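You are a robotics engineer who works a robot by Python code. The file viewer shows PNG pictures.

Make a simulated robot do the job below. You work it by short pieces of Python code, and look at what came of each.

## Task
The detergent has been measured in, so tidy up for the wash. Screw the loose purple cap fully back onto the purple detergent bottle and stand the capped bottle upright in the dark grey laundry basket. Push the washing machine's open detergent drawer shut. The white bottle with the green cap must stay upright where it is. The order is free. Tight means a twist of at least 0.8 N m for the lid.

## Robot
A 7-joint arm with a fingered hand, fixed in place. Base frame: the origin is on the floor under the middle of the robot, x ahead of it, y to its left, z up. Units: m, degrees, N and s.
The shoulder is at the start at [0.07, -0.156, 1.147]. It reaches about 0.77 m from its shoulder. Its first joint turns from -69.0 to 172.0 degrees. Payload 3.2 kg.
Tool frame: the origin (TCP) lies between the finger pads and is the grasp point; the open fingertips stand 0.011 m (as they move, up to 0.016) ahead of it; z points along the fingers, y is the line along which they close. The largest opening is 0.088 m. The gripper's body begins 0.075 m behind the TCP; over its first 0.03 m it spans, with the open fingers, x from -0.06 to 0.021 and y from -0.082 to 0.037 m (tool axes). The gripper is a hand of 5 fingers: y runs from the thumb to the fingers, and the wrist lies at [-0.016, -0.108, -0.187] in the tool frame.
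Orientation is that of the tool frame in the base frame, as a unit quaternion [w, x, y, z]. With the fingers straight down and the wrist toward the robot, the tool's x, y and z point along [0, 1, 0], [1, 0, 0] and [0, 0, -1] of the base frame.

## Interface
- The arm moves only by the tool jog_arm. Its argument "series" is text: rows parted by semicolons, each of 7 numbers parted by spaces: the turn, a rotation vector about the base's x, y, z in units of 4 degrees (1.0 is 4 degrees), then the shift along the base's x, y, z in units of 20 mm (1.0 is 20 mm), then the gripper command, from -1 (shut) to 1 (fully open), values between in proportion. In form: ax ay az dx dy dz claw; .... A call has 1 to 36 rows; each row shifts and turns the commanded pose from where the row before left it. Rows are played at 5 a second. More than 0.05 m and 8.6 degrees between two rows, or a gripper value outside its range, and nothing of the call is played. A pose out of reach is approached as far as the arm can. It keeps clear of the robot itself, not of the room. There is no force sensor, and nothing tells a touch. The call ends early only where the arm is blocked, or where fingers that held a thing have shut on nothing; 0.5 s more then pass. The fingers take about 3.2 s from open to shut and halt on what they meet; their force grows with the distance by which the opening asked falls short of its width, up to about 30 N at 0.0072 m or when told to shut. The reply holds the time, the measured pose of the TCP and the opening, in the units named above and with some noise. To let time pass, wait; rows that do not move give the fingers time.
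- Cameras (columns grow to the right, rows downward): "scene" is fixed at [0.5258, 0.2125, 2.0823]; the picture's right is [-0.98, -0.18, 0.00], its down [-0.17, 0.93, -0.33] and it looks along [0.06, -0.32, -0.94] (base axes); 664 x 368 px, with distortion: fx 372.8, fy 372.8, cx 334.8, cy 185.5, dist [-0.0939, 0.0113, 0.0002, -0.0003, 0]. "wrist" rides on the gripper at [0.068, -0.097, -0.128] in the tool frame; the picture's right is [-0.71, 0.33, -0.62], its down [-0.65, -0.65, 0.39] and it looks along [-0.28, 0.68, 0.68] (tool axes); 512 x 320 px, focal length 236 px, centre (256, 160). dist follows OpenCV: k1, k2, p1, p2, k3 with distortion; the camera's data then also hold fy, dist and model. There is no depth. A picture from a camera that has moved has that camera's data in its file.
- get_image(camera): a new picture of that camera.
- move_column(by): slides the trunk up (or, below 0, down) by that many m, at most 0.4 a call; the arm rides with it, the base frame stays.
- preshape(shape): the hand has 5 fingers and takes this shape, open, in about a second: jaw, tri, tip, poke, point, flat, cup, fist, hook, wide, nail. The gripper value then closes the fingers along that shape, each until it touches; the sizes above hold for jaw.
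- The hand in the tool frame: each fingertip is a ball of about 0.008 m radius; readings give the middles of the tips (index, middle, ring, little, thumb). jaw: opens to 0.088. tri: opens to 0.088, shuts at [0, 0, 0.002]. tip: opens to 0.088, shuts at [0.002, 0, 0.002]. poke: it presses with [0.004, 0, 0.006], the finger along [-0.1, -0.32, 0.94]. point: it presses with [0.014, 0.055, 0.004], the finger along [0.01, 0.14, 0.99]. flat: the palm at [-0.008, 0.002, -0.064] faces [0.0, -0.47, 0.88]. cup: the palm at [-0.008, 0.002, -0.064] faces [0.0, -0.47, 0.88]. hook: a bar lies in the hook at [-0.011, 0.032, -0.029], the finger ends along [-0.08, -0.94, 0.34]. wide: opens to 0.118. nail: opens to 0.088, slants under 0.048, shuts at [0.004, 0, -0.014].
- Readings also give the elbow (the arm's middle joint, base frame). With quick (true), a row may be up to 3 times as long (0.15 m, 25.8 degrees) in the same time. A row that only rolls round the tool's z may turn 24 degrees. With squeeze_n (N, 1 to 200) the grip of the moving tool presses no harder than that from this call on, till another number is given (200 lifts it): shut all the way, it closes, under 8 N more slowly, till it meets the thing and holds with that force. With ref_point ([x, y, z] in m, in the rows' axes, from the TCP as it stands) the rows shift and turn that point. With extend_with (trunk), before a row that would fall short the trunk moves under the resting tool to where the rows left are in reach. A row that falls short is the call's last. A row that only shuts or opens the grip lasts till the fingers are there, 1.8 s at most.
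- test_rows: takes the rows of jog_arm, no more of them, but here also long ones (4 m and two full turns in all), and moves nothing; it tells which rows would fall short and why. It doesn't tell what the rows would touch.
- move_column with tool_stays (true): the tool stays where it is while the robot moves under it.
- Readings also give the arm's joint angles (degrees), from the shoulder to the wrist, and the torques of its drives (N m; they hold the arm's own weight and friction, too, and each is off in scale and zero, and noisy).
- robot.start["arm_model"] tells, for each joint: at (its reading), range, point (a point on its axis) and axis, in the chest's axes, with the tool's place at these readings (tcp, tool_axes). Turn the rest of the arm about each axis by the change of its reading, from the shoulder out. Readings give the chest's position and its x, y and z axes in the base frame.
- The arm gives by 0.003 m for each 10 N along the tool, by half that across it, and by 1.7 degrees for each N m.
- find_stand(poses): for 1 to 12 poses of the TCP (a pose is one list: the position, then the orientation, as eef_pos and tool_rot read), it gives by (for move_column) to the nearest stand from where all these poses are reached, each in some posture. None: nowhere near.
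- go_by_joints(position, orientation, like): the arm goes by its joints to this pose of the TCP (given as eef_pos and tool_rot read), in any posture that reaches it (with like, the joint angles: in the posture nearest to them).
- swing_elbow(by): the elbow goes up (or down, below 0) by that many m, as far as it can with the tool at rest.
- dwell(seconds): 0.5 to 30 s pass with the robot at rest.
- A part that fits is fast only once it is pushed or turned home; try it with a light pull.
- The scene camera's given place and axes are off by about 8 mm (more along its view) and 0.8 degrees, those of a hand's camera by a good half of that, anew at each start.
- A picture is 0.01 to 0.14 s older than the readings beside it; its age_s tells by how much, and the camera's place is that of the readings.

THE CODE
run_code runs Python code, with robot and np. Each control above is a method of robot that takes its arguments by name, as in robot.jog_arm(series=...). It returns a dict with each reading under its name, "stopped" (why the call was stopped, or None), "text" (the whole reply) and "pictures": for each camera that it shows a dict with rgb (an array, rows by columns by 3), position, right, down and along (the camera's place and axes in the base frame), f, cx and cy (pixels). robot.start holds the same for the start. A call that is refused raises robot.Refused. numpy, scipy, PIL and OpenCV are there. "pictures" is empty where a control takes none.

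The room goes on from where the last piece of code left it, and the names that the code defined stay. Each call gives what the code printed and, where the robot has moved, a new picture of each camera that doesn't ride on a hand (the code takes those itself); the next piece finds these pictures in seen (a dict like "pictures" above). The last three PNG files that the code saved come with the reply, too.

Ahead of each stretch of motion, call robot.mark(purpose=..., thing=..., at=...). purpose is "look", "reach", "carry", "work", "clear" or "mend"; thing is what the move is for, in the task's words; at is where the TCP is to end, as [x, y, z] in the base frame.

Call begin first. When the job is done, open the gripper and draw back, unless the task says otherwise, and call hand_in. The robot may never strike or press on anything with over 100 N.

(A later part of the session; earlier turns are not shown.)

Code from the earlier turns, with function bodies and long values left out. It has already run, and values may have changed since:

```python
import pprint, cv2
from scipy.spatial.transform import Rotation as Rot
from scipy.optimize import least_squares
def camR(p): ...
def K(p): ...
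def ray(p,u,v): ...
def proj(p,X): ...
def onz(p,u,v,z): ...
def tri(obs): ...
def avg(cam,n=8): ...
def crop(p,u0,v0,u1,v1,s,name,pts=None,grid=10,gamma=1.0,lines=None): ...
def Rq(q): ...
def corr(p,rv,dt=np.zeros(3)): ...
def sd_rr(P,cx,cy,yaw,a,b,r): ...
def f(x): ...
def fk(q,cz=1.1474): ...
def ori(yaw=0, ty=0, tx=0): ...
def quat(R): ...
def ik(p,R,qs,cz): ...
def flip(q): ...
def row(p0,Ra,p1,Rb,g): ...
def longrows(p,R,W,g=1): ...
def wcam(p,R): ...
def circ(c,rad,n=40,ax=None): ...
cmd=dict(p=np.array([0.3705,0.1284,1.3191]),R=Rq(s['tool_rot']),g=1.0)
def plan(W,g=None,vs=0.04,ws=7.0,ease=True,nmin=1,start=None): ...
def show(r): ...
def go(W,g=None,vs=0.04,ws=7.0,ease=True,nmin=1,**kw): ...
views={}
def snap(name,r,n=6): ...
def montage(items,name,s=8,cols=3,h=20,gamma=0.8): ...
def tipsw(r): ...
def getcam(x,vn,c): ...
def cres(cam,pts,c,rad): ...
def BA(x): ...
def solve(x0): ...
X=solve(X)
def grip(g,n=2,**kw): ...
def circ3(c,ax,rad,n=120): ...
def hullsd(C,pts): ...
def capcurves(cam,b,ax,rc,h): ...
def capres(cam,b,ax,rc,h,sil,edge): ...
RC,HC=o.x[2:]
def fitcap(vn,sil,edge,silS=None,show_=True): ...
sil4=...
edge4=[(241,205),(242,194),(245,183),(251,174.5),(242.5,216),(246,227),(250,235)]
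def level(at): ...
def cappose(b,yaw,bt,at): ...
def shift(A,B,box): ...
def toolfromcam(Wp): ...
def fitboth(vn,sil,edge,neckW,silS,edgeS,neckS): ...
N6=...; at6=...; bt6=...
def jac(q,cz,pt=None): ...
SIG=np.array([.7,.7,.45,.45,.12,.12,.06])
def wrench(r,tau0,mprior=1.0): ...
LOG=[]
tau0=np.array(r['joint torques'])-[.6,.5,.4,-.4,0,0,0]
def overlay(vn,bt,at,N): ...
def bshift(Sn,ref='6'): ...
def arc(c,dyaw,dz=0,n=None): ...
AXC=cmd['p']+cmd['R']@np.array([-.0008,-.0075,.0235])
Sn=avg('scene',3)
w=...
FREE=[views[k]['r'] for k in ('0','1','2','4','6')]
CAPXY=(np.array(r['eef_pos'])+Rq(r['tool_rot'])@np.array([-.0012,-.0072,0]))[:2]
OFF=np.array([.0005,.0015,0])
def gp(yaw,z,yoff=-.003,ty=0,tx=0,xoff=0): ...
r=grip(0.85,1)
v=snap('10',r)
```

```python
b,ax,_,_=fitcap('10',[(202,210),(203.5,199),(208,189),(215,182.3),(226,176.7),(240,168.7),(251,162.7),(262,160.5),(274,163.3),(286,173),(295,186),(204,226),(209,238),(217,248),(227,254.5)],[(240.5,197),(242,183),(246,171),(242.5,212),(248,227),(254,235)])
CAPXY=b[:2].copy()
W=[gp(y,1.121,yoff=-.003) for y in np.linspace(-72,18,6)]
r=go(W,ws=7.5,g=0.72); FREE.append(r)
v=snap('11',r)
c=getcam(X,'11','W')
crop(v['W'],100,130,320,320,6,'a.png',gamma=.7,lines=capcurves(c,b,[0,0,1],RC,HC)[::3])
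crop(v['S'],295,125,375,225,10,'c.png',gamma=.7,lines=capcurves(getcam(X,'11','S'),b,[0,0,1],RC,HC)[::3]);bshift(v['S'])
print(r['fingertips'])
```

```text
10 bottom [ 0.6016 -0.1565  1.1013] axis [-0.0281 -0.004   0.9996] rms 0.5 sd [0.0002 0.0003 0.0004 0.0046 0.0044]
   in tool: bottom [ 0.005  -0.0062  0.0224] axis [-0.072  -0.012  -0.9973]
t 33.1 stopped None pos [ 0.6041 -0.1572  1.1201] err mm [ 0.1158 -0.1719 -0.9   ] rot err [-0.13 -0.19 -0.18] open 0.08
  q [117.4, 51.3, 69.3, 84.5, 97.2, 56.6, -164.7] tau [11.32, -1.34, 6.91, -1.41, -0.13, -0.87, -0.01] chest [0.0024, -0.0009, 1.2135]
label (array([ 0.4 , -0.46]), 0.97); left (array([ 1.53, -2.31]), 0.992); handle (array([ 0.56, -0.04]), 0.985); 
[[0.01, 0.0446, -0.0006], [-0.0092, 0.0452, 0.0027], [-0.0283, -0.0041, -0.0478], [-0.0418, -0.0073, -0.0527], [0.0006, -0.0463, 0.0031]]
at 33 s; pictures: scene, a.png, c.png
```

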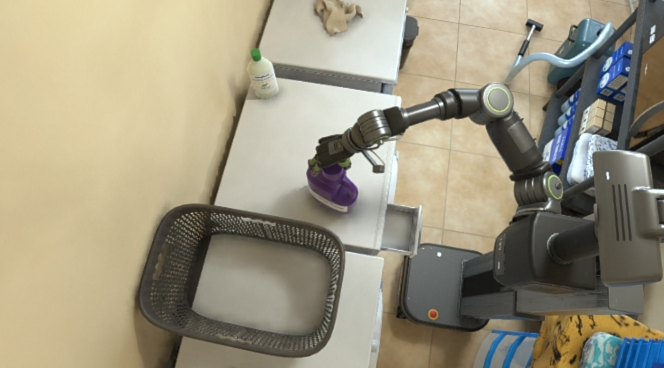

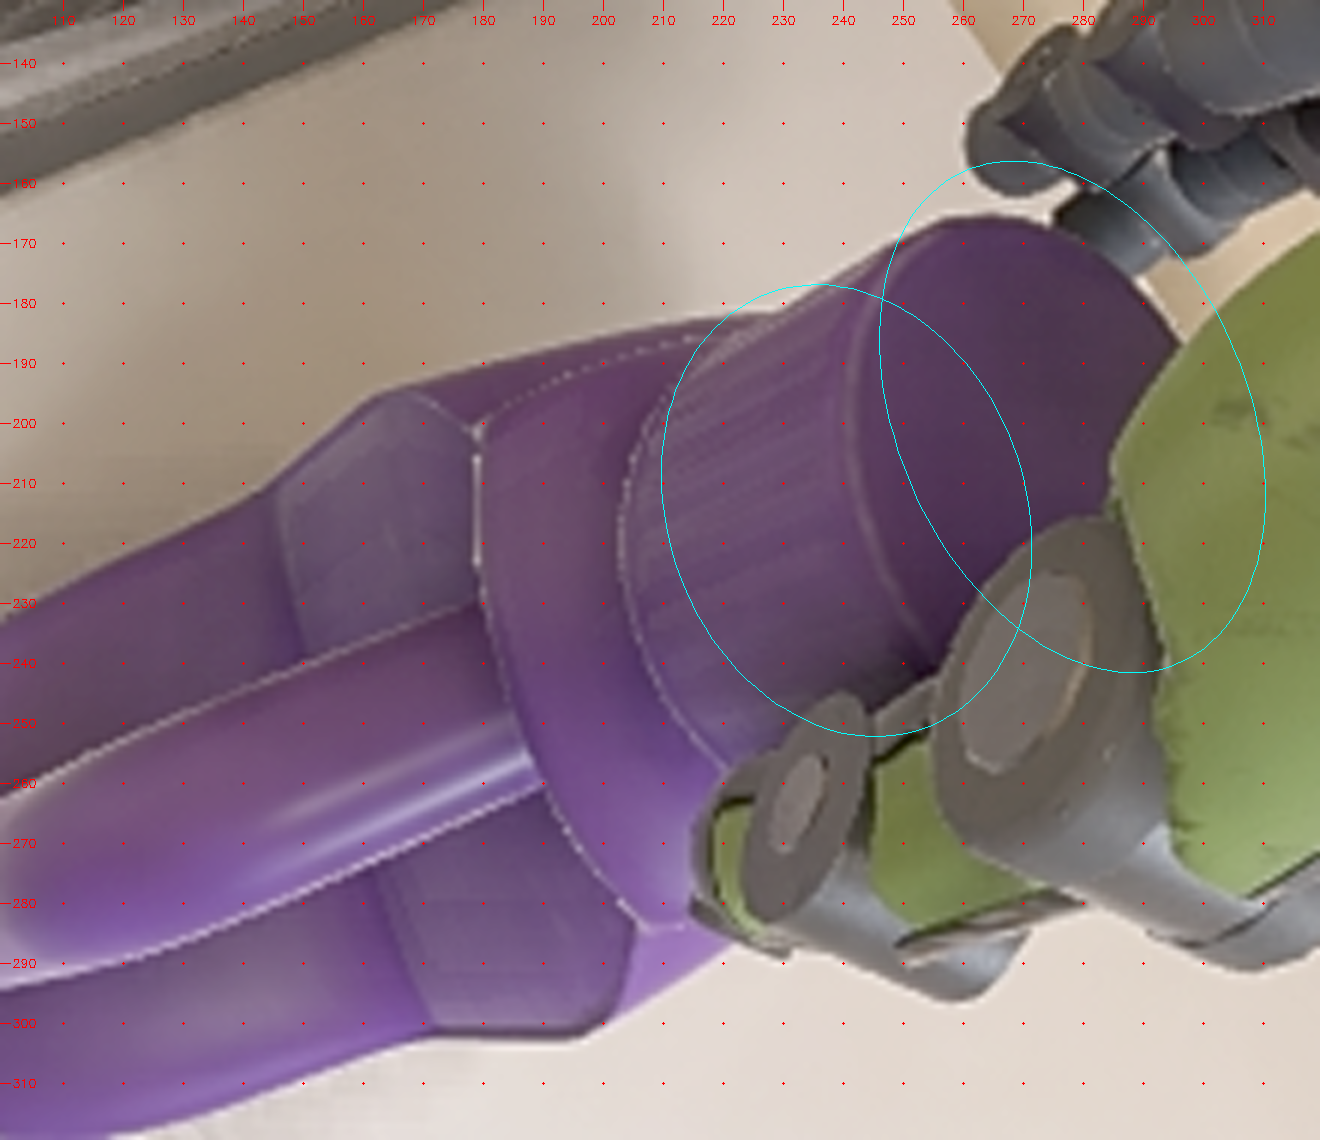

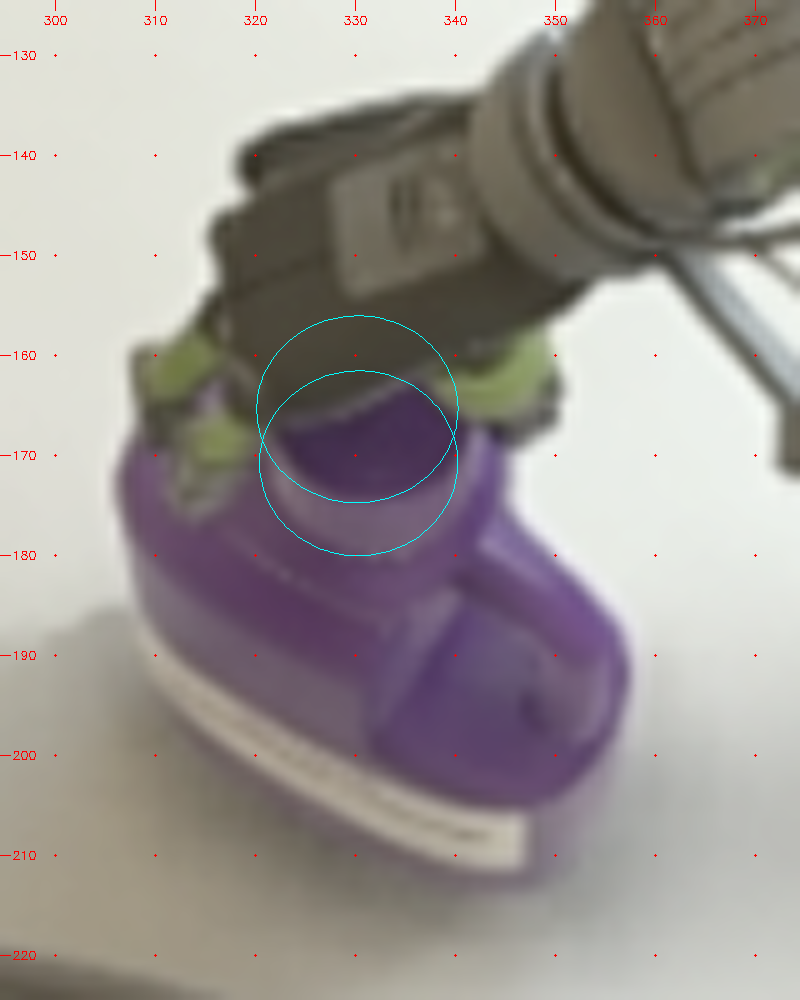

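```python
Ps=[];Rs=[]
for vn,vv in views.items():
    Rr=Rq(vv['r']['tool_rot']);Ps.append(Rr.T@(vv['W']['position']-np.array(vv['r']['eef_pos'])));Rs.append(Rr.T@camR(vv['W']));print(vn,Ps[-1])
CAM_P=np.mean(Ps,0);CAM_R=Rot.from_matrix(Rs).mean().as_matrix();print(CAM_P)
def wfix(r): return corr(wcam(r['eef_pos'],Rq(r['tool_rot'])),X[6:9],X[9:12])
def fitv(vn,sil,edge):
    r=views[vn]['r'];p=np.array(r['eef_pos']);R=Rq(r['tool_rot']);cw=wfix(r)
    o=least_squares(lambda y:capres(cw,y,[0,0,1],RC,HC,sil,edge),p-[0,0,.02],x_scale=.01);print(vn,o.x,'tool',R.T@(o.x-p),o.fun.std().round(2));return o.x
s10=([(202,210),(203.5,199),(208,189),(215,182.3),(226,176.7),(240,168.7),(251,162.7),(262,160.5),(274,163.3),(286,173),(295,186),(204,226),(209,238),(217,248),(227,254.5)],[(240.5,197),(242,183),(246,171),(242.5,212),(248,227),(254,235)])
s11=([(202.7,219),(204.5,206),(209,196.5),(216,189.3),(228,182.3),(241,174.5),(252,167.8),(264,165.3),(275,167.8),(286,176),(295,187),(205,235),(210,246),(220,257.5)],[(241,199),(242.5,186),(246.5,176),(242.5,214),(247,228),(254,239)])
fitv('10',*s10);b11=fitv('11',*s11);fitv('4',sil4,edge4)
bshift(views['11']['S'],'10');bshift(views['10']['S'],'9')
cs=getcam(X,'11','S');print(onz(cs,331.9,170.9,1.1))
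A=tri([(getcam(X,'1','W'),102.5,120.5),(getcam(X,'0','S'),336,186)]);B=tri([(getcam(X,'1','W'),155,153.5),(getcam(X,'0','S'),344,167.3)]);print(A,B)
def byaw(vn,a,b_,z=1.09):
    c=wfix(views[vn]['r']);d=onz(c,*a,z)-onz(c,*b_,z);return np.degrees(np.arctan2(d[1],d[0]))-90,np.linalg.norm(d)
print(byaw('1',(102.5,120.5),(155,153.5)),byaw('8',(177.5,203.5),(209,281)),byaw('11',(179,201),(206.5,284.5)))
```

```text
0 [ 0.0671 -0.0961 -0.1246]
1 [ 0.0665 -0.0967 -0.1274]
2 [ 0.0658 -0.0966 -0.1264]
3 [ 0.0674 -0.096  -0.1264]
4 [ 0.0663 -0.0983 -0.1262]
5 [ 0.0678 -0.0966 -0.1264]
6 [ 0.0671 -0.0976 -0.1278]
7 [ 0.0673 -0.0968 -0.1268]
8 [ 0.0673 -0.0972 -0.1275]
9 [ 0.0665 -0.0972 -0.126 ]
10 [ 0.0681 -0.098  -0.1265]
11 [ 0.0677 -0.0979 -0.1266]
[ 0.0671 -0.0971 -0.1265]
10 [ 0.6003 -0.1572  1.102 ] tool [ 0.0036 -0.0054  0.0218] 0.79
11 [ 0.5944 -0.1598  1.1003] tool [ 0.0005 -0.01    0.0198] 0.76
4 [ 0.5421 -0.4045  0.9185] tool [-0.0019 -0.0077  0.0239] 0.95
label (array([0.26, 0.01]), 0.946); left (array([ 0.11, -0.95]), 0.779); handle (array([-1.99, 15.95]), 0.695); 
label (array([-0.08, -0.19]), 0.995); left (array([-0.15,  0.6 ]), 0.983); handle (array([0.12, 0.56]), 0.983); 
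[ 0.5972 -0.1571  1.1   ]
(array([ 0.5785, -0.1219,  1.0769]), [0.0011, 0.0011]) (array([ 0.5663, -0.1828,  1.0748]), [0.0011, 0.0011])
(np.float64(-12.368447072794083), np.float64(0.05852080208965893)) (np.float64(-14.366999118536313), np.float64(0.0558204805284604)) (np.float64(-18.753713144631092), np.float64(0.05558128021184535))
at 33 s; pictures: none, as the robot has not moved
```

```python
tauA=np.array(r['joint torques'])
r=go([(cmd['p']+cmd['R']@[.0015,-.004,0],cmd['R'])],g=0.45,nmin=2)
r=grip(-1,1); print(r['fingertips'],wrench(r,tauA))
AXC=cmd['p']+cmd['R']@np.array([-.0015,-.0045,0]); print(AXC)
W=arc(AXC,-54,-.001); W=[(p+[0,0,-.008*min(1,(i+1)/2)],R) for i,(p,R) in enumerate(W)]
r=go(W,ws=7.4); LOG.append(r); print(r['fingertips'])
v=snap('12',r,3); bshift(v['S'],'11')
if abs(r['joint torques'][6])<.3 and not r['stopped']:
    r=go(arc(AXC,-54,-.001),ws=7.4); LOG.append(r); print(r['fingertips'])
v=snap('13',r)
crop(v['W'],100,130,320,320,6,'a.png',gamma=.7)
montage([(views[k]['S'],331,181,None) for k in ('11','12','13')],'c.png',s=7,cols=3,h=42,gamma=.7)
```

```text
t 33.9 stopped None pos [ 0.5983 -0.1555  1.1196] err mm [-1.4164  1.3376 -1.4   ] rot err [ 0.03 -0.16 -0.27] open 0.0631
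  q [117.9, 52.3, 69.0, 86.1, 96.7, 56.7, -163.9] tau [11.57, -2.55, 7.16, -1.88, -0.12, -0.86, -0.02] chest [0.0024, -0.001, 1.2135]
t 35.5 stopped None pos [ 0.599  -0.1556  1.1207] err mm [-0.7164  1.2376 -0.3   ] rot err [ 0.09 -0.07 -0.34] open 0.0442
  q [117.9, 52.2, 69.0, 86.1, 96.8, 56.8, -163.8] tau [12.09, -1.77, 7.33, -2.55, -0.43, -0.8, -0.11] chest [0.0024, -0.0005, 1.2134]
[[0.0086, 0.0275, 0.0023], [-0.0101, 0.029, 0.0029], [-0.028, -0.0047, -0.0506], [-0.0411, -0.0072, -0.0569], [-0.0001, -0.0364, 0.0021]] [ 1.7644 -1.0377  2.0306 -0.1847  0.3905  0.0735]
[ 0.5959 -0.1597  1.121 ]
t 37.8 stopped None pos [ 0.6012 -0.1617  1.118 ] err mm [ 0.7775 -0.6137  6.    ] rot err [ 0.   -0.51  0.  ] open 0.0391
  q [122.2, 37.6, 62.2, 85.4, 78.4, 78.3, -98.1] tau [6.76, -2.12, 2.69, 0.09, 0.84, 0.66, -0.13] chest [0.0001, -0.0021, 1.2117]
[[0.0102, 0.0248, 0.0031], [-0.0106, 0.0269, 0.0035], [-0.0276, -0.0037, -0.0558], [-0.0427, -0.005, -0.0602], [-0.001, -0.039, 0.0017]]
label (array([ 0.27, -0.1 ]), 0.936); left (array([ 1.19, -0.82]), 0.995); handle (array([1.24, 1.55]), 0.837); 
t 40.1 stopped None pos [ 0.5971 -0.1638  1.1184] err mm [-0.3002  0.3548  7.4   ] rot err [ 0.11 -0.34 -0.34] open 0.0394
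  q [112.8, 11.8, 60.8, 47.1, 89.3, 105.9, -64.8] tau [7.38, -1.96, 2.95, -0.13, 1.35, 0.28, -0.11] chest [0.0007, -0.0011, 1.2131]
[[0.0087, 0.0262, 0.0027], [-0.0089, 0.0259, 0.0034], [-0.0276, -0.0037, -0.0558], [-0.0427, -0.005, -0.0602], [0.0009, -0.0392, 0.0022]]
at 40 s; pictures: scene, a.png, c.png
```

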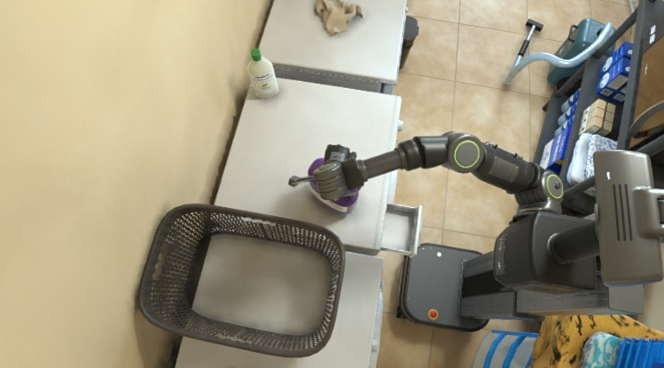

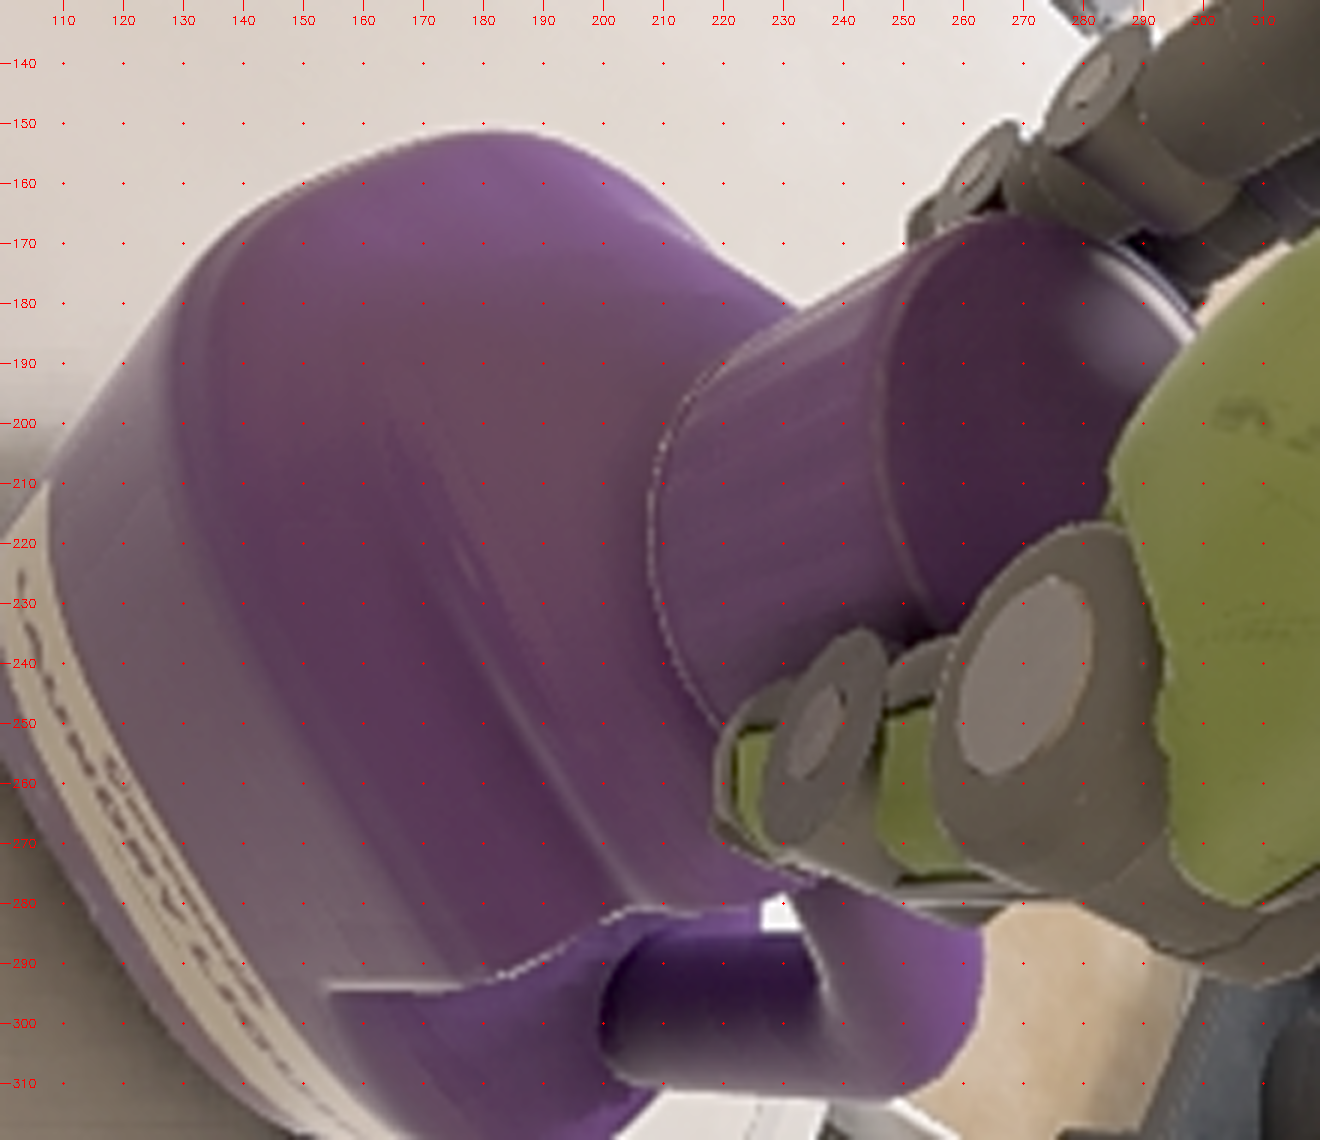

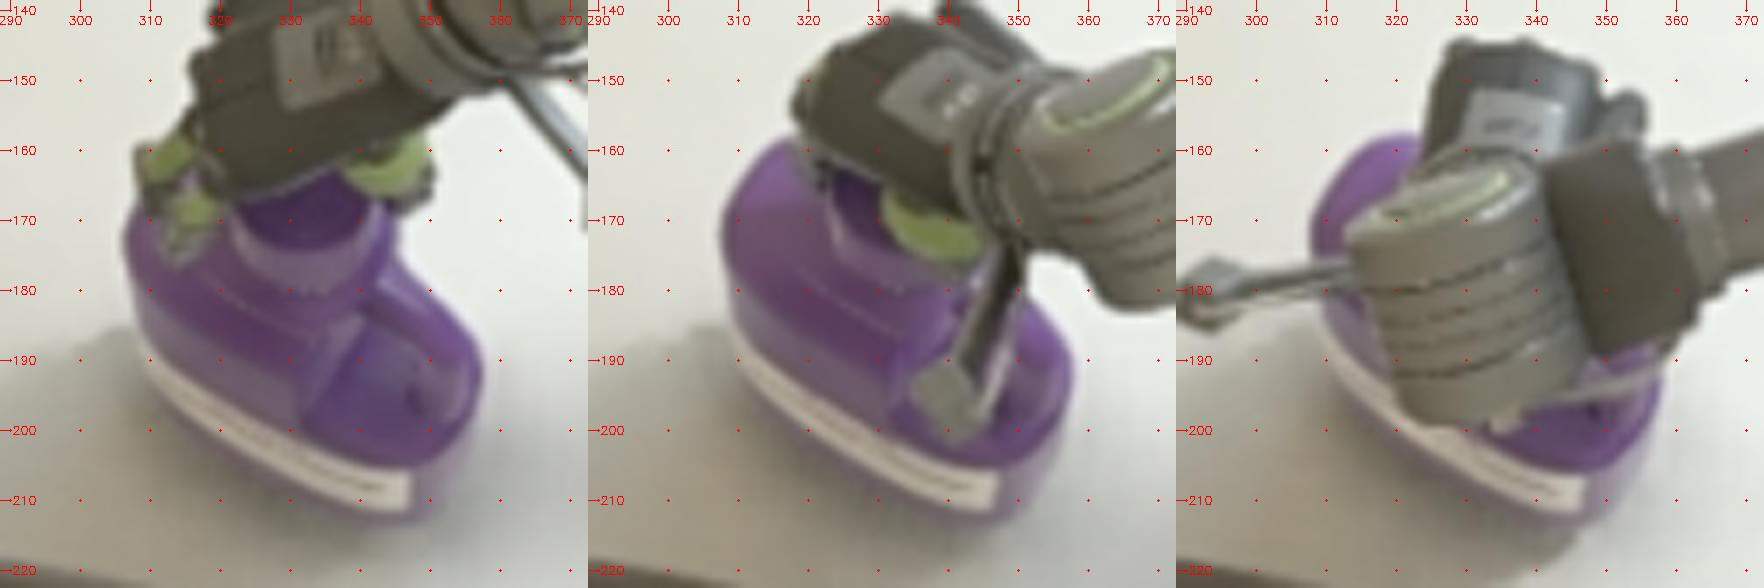

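```python
CAPXY=(np.array(r['eef_pos'])+Rq(r['tool_rot'])@np.array([-.001,-.0055,0]))[:2]; print(CAPXY)
r=go([(cmd['p']+[0,0,.007],cmd['R'])],g=0.0)
r=grip(0.68,1); FREE.append(r); print(r['fingertips'])
v=snap('14',r,3)
OFF=np.array([-.0005,.001,0])
r=go([gp(y,1.119,yoff=-.003) for y in np.linspace(-72,18,6)],ws=7.5); FREE.append(r)
v=snap('15',r)
crop(v['W'],100,130,320,320,6,'a.png',gamma=.7)
crop(views['14']['W'],100,130,320,320,6,'b.png',gamma=.7)
crop(v['S'],295,125,375,225,10,'c.png',gamma=.7,lines=capcurves(getcam(X,'15','S'),np.r_[CAPXY,1.099],[0,0,1],RC,HC)[::3]);bshift(v['S'],'11')
def greg(r):
    p,R,P,A=fk(np.array(r['joint angles']),r['chest position'][2])
    ms=[(P[3],3),(P[5],4),(P[5]+A[5]*.05,5),(p+R@[-.016,-.03,-.085],7),(p+R@[.068,-.097,-.128],7),(p+R@[-.016,0.03,-.03],7)]
    Y=np.zeros((7,len(ms)))
    for k,(c,n) in enumerate(ms):
        for i in range(n): Y[i,k]=A[i]@np.cross(c-P[i],[0,0,9.81])
    return np.hstack([Y,np.eye(7)])
def gfit():
    global GP
    Y=np.vstack([greg(f)/SIG[:,None] for f in FREE]);t=np.concatenate([np.array(f['joint torques'])/SIG for f in FREE])
    Pm=np.diag(np.r_[[.1,.1,1,.3,5,2],1/SIG*1.0]); GP=np.linalg.lstsq(np.vstack([Y,Pm]),np.r_[t,np.zeros(13)],rcond=None)[0]
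    res=np.array([np.array(f['joint torques'])-greg(f)@GP for f in FREE]);print(GP,'\n',res.round(2))
SIG=np.array([.7,.7,.45,.45,.2,.2,.06]); gfit()
def wr(r): return wrench(r,greg(r)@GP,mprior=3)
for k in ('5','7','8','9','12','13'): print(k,wr(views[k]['r']))
```

```text
[ 0.5961 -0.1583]
t 40.8 stopped None pos [ 0.5987 -0.1629  1.1194] err mm [1.2998 1.2548 1.4   ] rot err [ 0.11  0.   -0.23] open 0.0521
  q [112.8, 11.2, 60.8, 46.3, 89.4, 106.3, -65.4] tau [13.87, -0.33, 3.9, -1.79, -0.03, 0.36, 0.0] chest [0.0019, -0.0022, 1.2136]
t 42.0 stopped None pos [ 0.5978 -0.162   1.1181] err mm [0.3998 2.1548 0.1   ] rot err [ 0.23  0.   -0.11] open 0.0731
  q [112.7, 11.3, 60.8, 46.5, 89.5, 106.1, -65.3] tau [14.37, 0.83, 3.37, -2.54, -0.61, 0.32, 0.05] chest [0.0024, -0.001, 1.2142]
[[0.0088, 0.0409, 0.0007], [-0.0089, 0.0453, 0.0041], [-0.0286, -0.0052, -0.0472], [-0.0418, -0.0075, -0.053], [0.0001, -0.0461, 0.0023]]
t 45.5 stopped None pos [ 0.6008 -0.1581  1.1187] err mm [ 1.3138  0.2671 -0.3   ] rot err [ 0.37 -0.27 -0.02] open 0.0751
  q [117.2, 52.6, 69.8, 85.8, 96.8, 56.7, -164.6] tau [12.02, -2.62, 7.12, -1.78, -0.09, -0.76, 0.05] chest [0.0015, -0.0022, 1.2138]
label (array([ 0.26, -0.22]), 0.988); left (array([ 1.1 , -1.15]), 0.995); handle (array([ 0.3, -0.2]), 0.996); 
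[ 2.4004  0.8001 -0.0067  0.958   0.0226  0.046  -0.3429  0.3063  0.0807  0.1887  0.043  -0.0132  0.0119] 
 [[-0.13  0.21 -0.08 -0.11 -0.02 -0.01 -0.02]
 [ 0.16 -0.33  0.13  0.19  0.03  0.03  0.02]
 [-0.35 -0.59 -0.06 -0.24  0.03 -0.09  0.03]
 [ 0.51  0.31  0.33  0.13 -0.01  0.09 -0.06]
 [-0.02  0.35  0.02  0.2  -0.07  0.03  0.04]
 [-0.13  0.14 -0.18  0.18  0.01 -0.04  0.01]
 [-0.64  0.55 -0.12  0.13 -0.01 -0.08 -0.03]
 [ 0.05  0.35  0.02  0.01  0.05  0.02  0.03]
 [ 0.21 -0.69  0.04 -0.3   0.03  0.03  0.03]]
5 [ 0.452   2.7488 -4.1225 -0.0917 -0.158  -0.1234]
7 [ 5.1774  0.9412 -0.5836 -0.0472  0.2285  0.1035]
8 [ 1.9091  0.4679 -6.0578  0.0712 -0.2477 -0.0301]
9 [-2.8978  2.31   -9.776  -0.1928  0.2067 -0.1206]
12 [ -3.2312   1.6042 -10.0315  -0.2224   0.1198  -0.2025]
13 [ -1.8898   4.4129 -12.0342  -0.2279   0.1789  -0.2558]
at 46 s; pictures: scene, a.png, b.png, c.png
```

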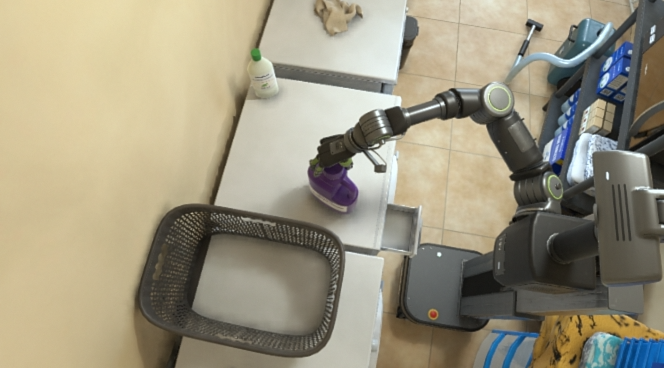

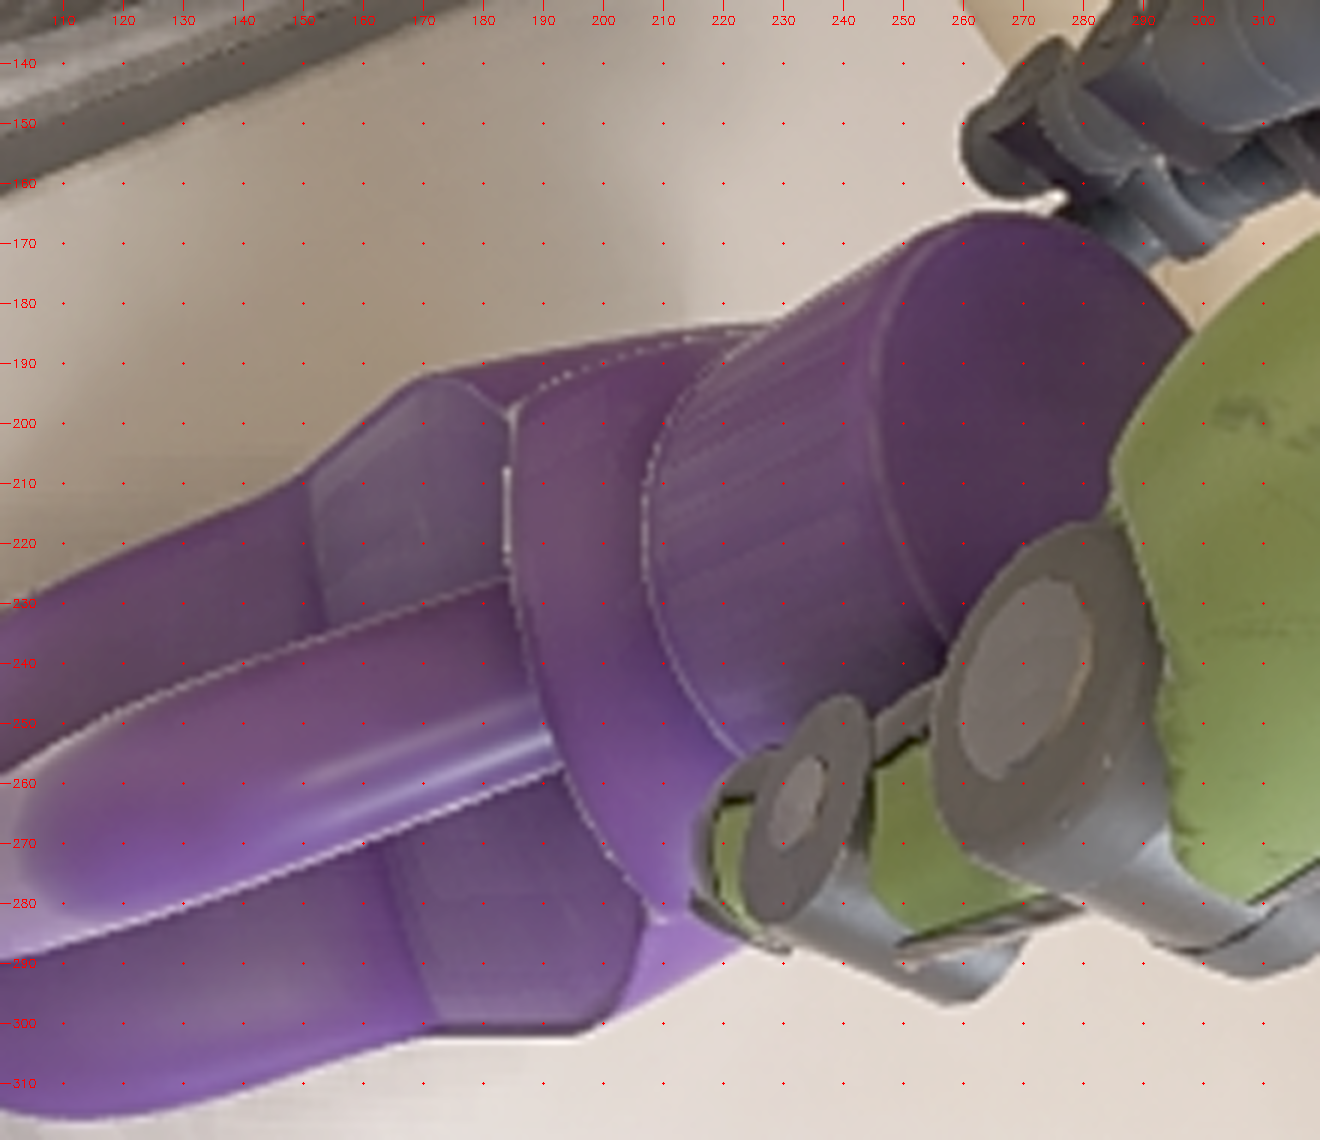

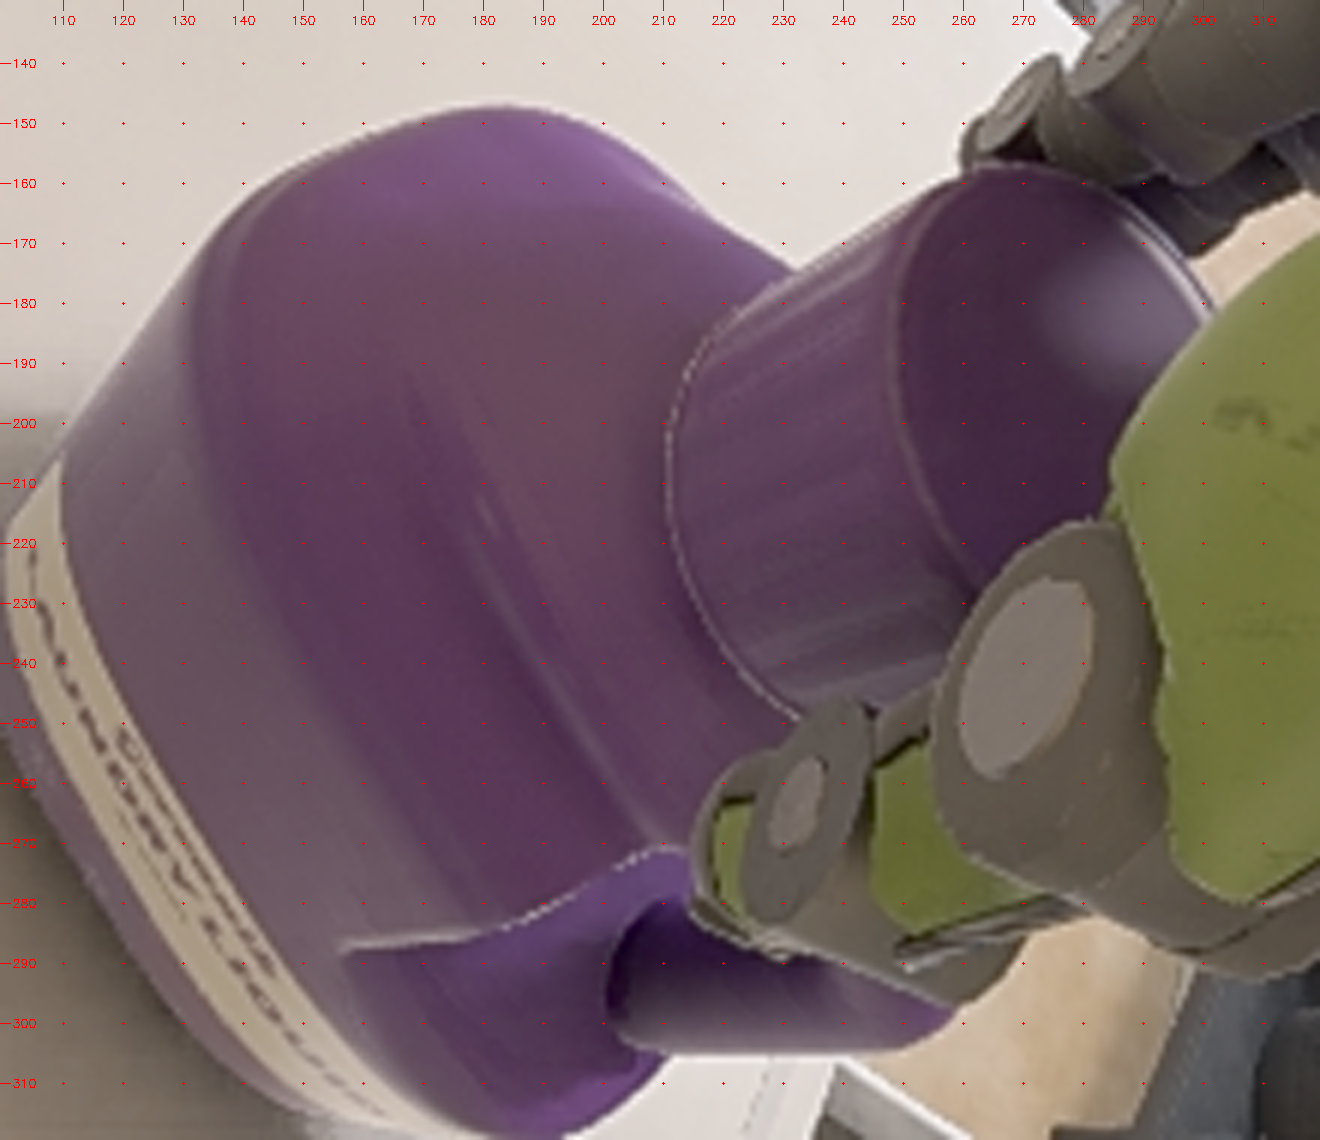

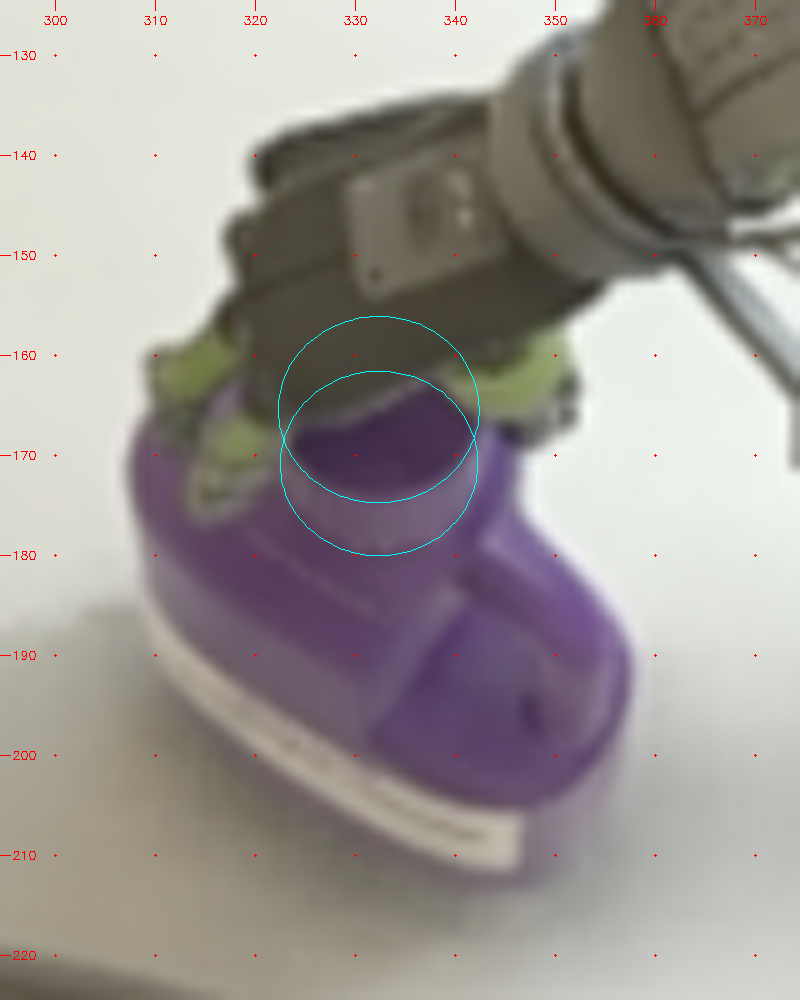

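```python
def brot(Sn,ref,box=(306,188,348,215),M0=None):
    u0,v0,u1,v1=box
    f=lambda im:(lambda a:(a[...,2]-a[...,1])/(a.sum(2)+1))(im.astype(np.float32))
    a=f(views[ref]['S']['rgb'])[v0:v1,u0:u1];b=f(Sn['rgb'])
    M=np.array([[1,0,u0],[0,1,v0]],np.float32)
    try: cc,M=cv2.findTransformECC(a,b,M,cv2.MOTION_EUCLIDEAN,(3,200,1e-6),None,3)
    except Exception: return None
    return round(float(np.degrees(np.arctan2(M[1,0],M[0,0]))),1),round(cc,2)
print([brot(views[k]['S'],'11') for k in ('6','12','13','15')])
r=grip(-1,1); print(r['fingertips'],wr(r))
AXC=cmd['p']+cmd['R']@np.array([-.001,-.006,0]); print(AXC)
W=arc(AXC,-40,-.0005); W=[(p+[0,0,-.012*min(1,(i+1)/4)],R) for i,(p,R) in enumerate(W)]
r=go(W,ws=7.4); print(r['fingertips'],wr(r))
v=snap('16',r,4); print(brot(v['S'],'15'))
crop(v['W'],100,130,320,320,6,'a.png',gamma=.7)
montage([(views[k]['S'],331,181,None) for k in ('15','16')],'c.png',s=9,cols=2,h=42,gamma=.7)
```

```text
[(-5.1, 1.0), (12.3, 0.95), (-19.3, 0.79), (2.5, 1.0)]
t 47.7 stopped None pos [ 0.5988 -0.1584  1.1189] err mm [-0.6862 -0.0329 -0.1   ] rot err [ 0.25 -0.04 -0.34] open 0.0433
  q [117.3, 52.4, 69.7, 85.8, 96.9, 57.1, -164.5] tau [12.06, -2.46, 7.73, -1.65, -0.27, -1.39, 0.08] chest [0.0011, -0.0017, 1.2119]
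[[0.0091, 0.0283, 0.0027], [-0.0092, 0.0278, 0.0043], [-0.0282, -0.0051, -0.0522], [-0.0414, -0.007, -0.0573], [-0.0004, -0.038, 0.002]] [ 2.8599  1.418   0.1815 -0.0569 -0.0487 -0.0522]
[ 0.5941 -0.1612  1.119 ]
t 49.5 stopped None pos [ 0.599  -0.1618  1.1181] err mm [-1.0266  0.6927 11.6   ] rot err [ 0.32 -0.48  0.14] open 0.0417
  q [123.2, 43.4, 61.9, 89.3, 79.2, 69.9, -111.5] tau [3.38, -1.89, 0.05, 0.39, 1.14, 0.87, 0.09] chest [-0.0026, -0.0015, 1.212]
[[0.0098, 0.0279, 0.0031], [-0.009, 0.0291, 0.0041], [-0.028, -0.0031, -0.0554], [-0.0422, -0.006, -0.06], [-0.0011, -0.0362, 0.0022]] [ -1.1267   0.664  -16.5883  -0.029    0.1181  -0.3615]
(0.0, 1.0)
at 50 s; pictures: scene, a.png, c.png
```

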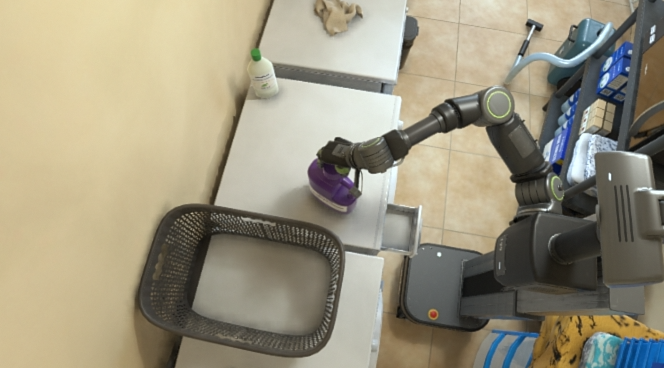

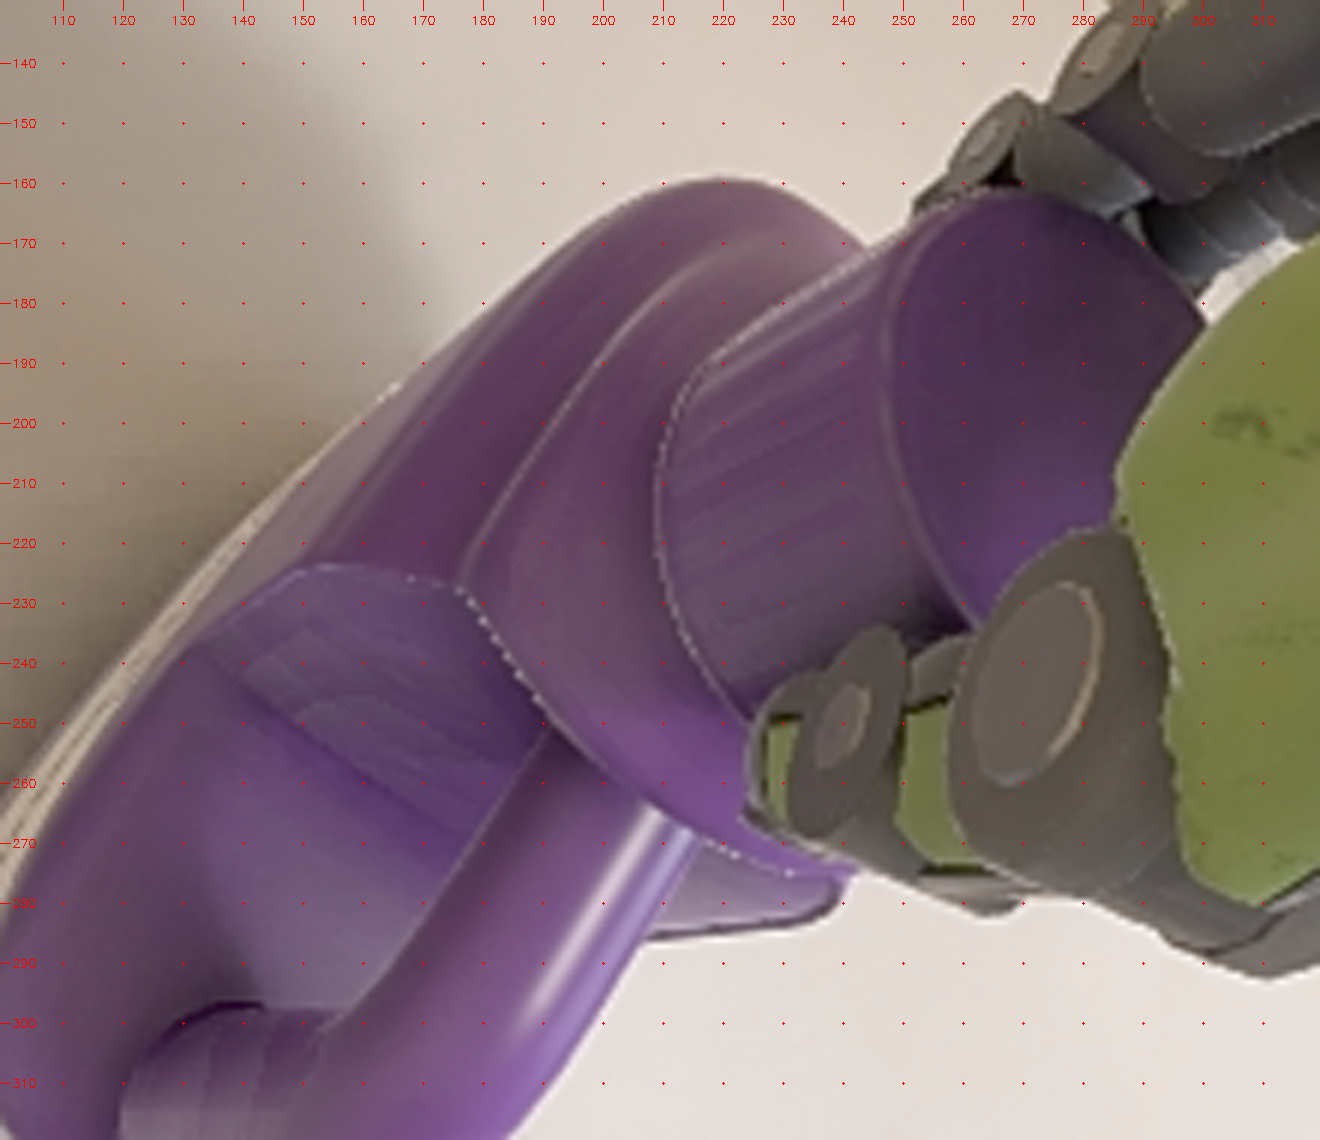

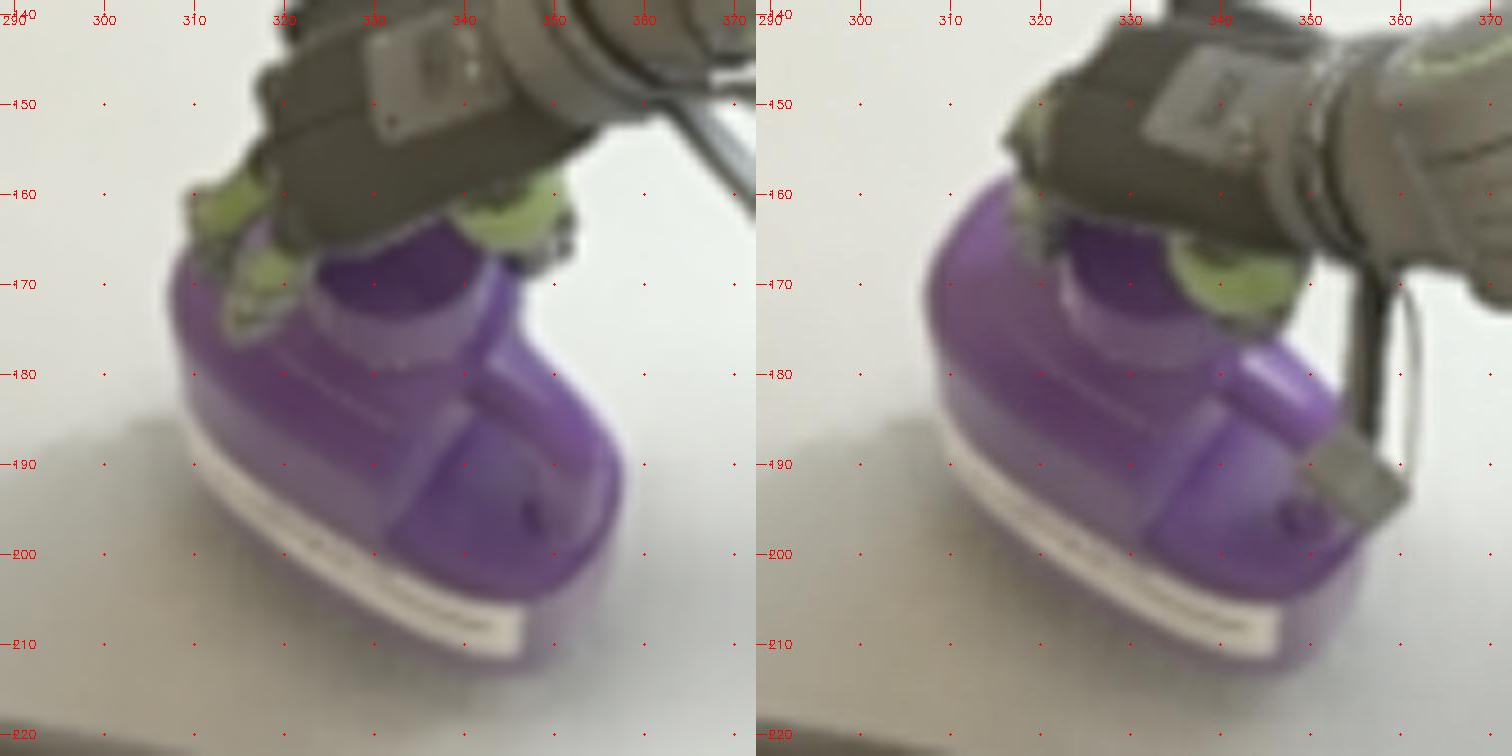

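```python
def step(name,dyaw,dz=0,dxy=(0,0),ref='15'):
    global r,v,AXC
    W=arc(AXC,dyaw,dz); n=len(W); W=[(p+np.r_[dxy,0]*(i+1)/n,R) for i,(p,R) in enumerate(W)]; AXC=AXC+np.r_[dxy,0]
    r=go(W,ws=6); w=wr(r); print('  tips',[r['fingertips'][i] for i in (0,1,4)],'\n  wrench',w)
    v=snap(name,r,4); br=brot(v['S'],ref,(306,186,334,213)); print('  bottle',br); return w,br
w,br=step('17',-22,-.004)
crop(v['W'],100,130,320,320,6,'a.png',gamma=.7)
montage([(views[k]['S'],331,181,None) for k in ('16','17')],'c.png',s=9,cols=2,h=42,gamma=.7)
```

```text
t 51.0 stopped None pos [ 0.601  -0.1611  1.1171] err mm [ 1.9005  3.5208 14.6   ] rot err [-0.49 -1.2   0.67] open 0.042
  q [121.3, 34.8, 62.0, 83.1, 78.0, 82.1, -91.3] tau [1.89, -0.01, -0.43, 1.22, 2.28, 0.94, 0.08] chest [-0.0026, -0.0011, 1.2122]
  tips [[0.0108, 0.0281, 0.0032], [-0.0091, 0.0325, 0.0038], [-0.0097, -0.0338, 0.0011]] 
  wrench [ -4.6988  -0.3001 -19.7945   0.3526   0.0083  -0.2942]
  bottle (5.8, 0.97)
at 51 s; pictures: scene, a.png, c.png
```

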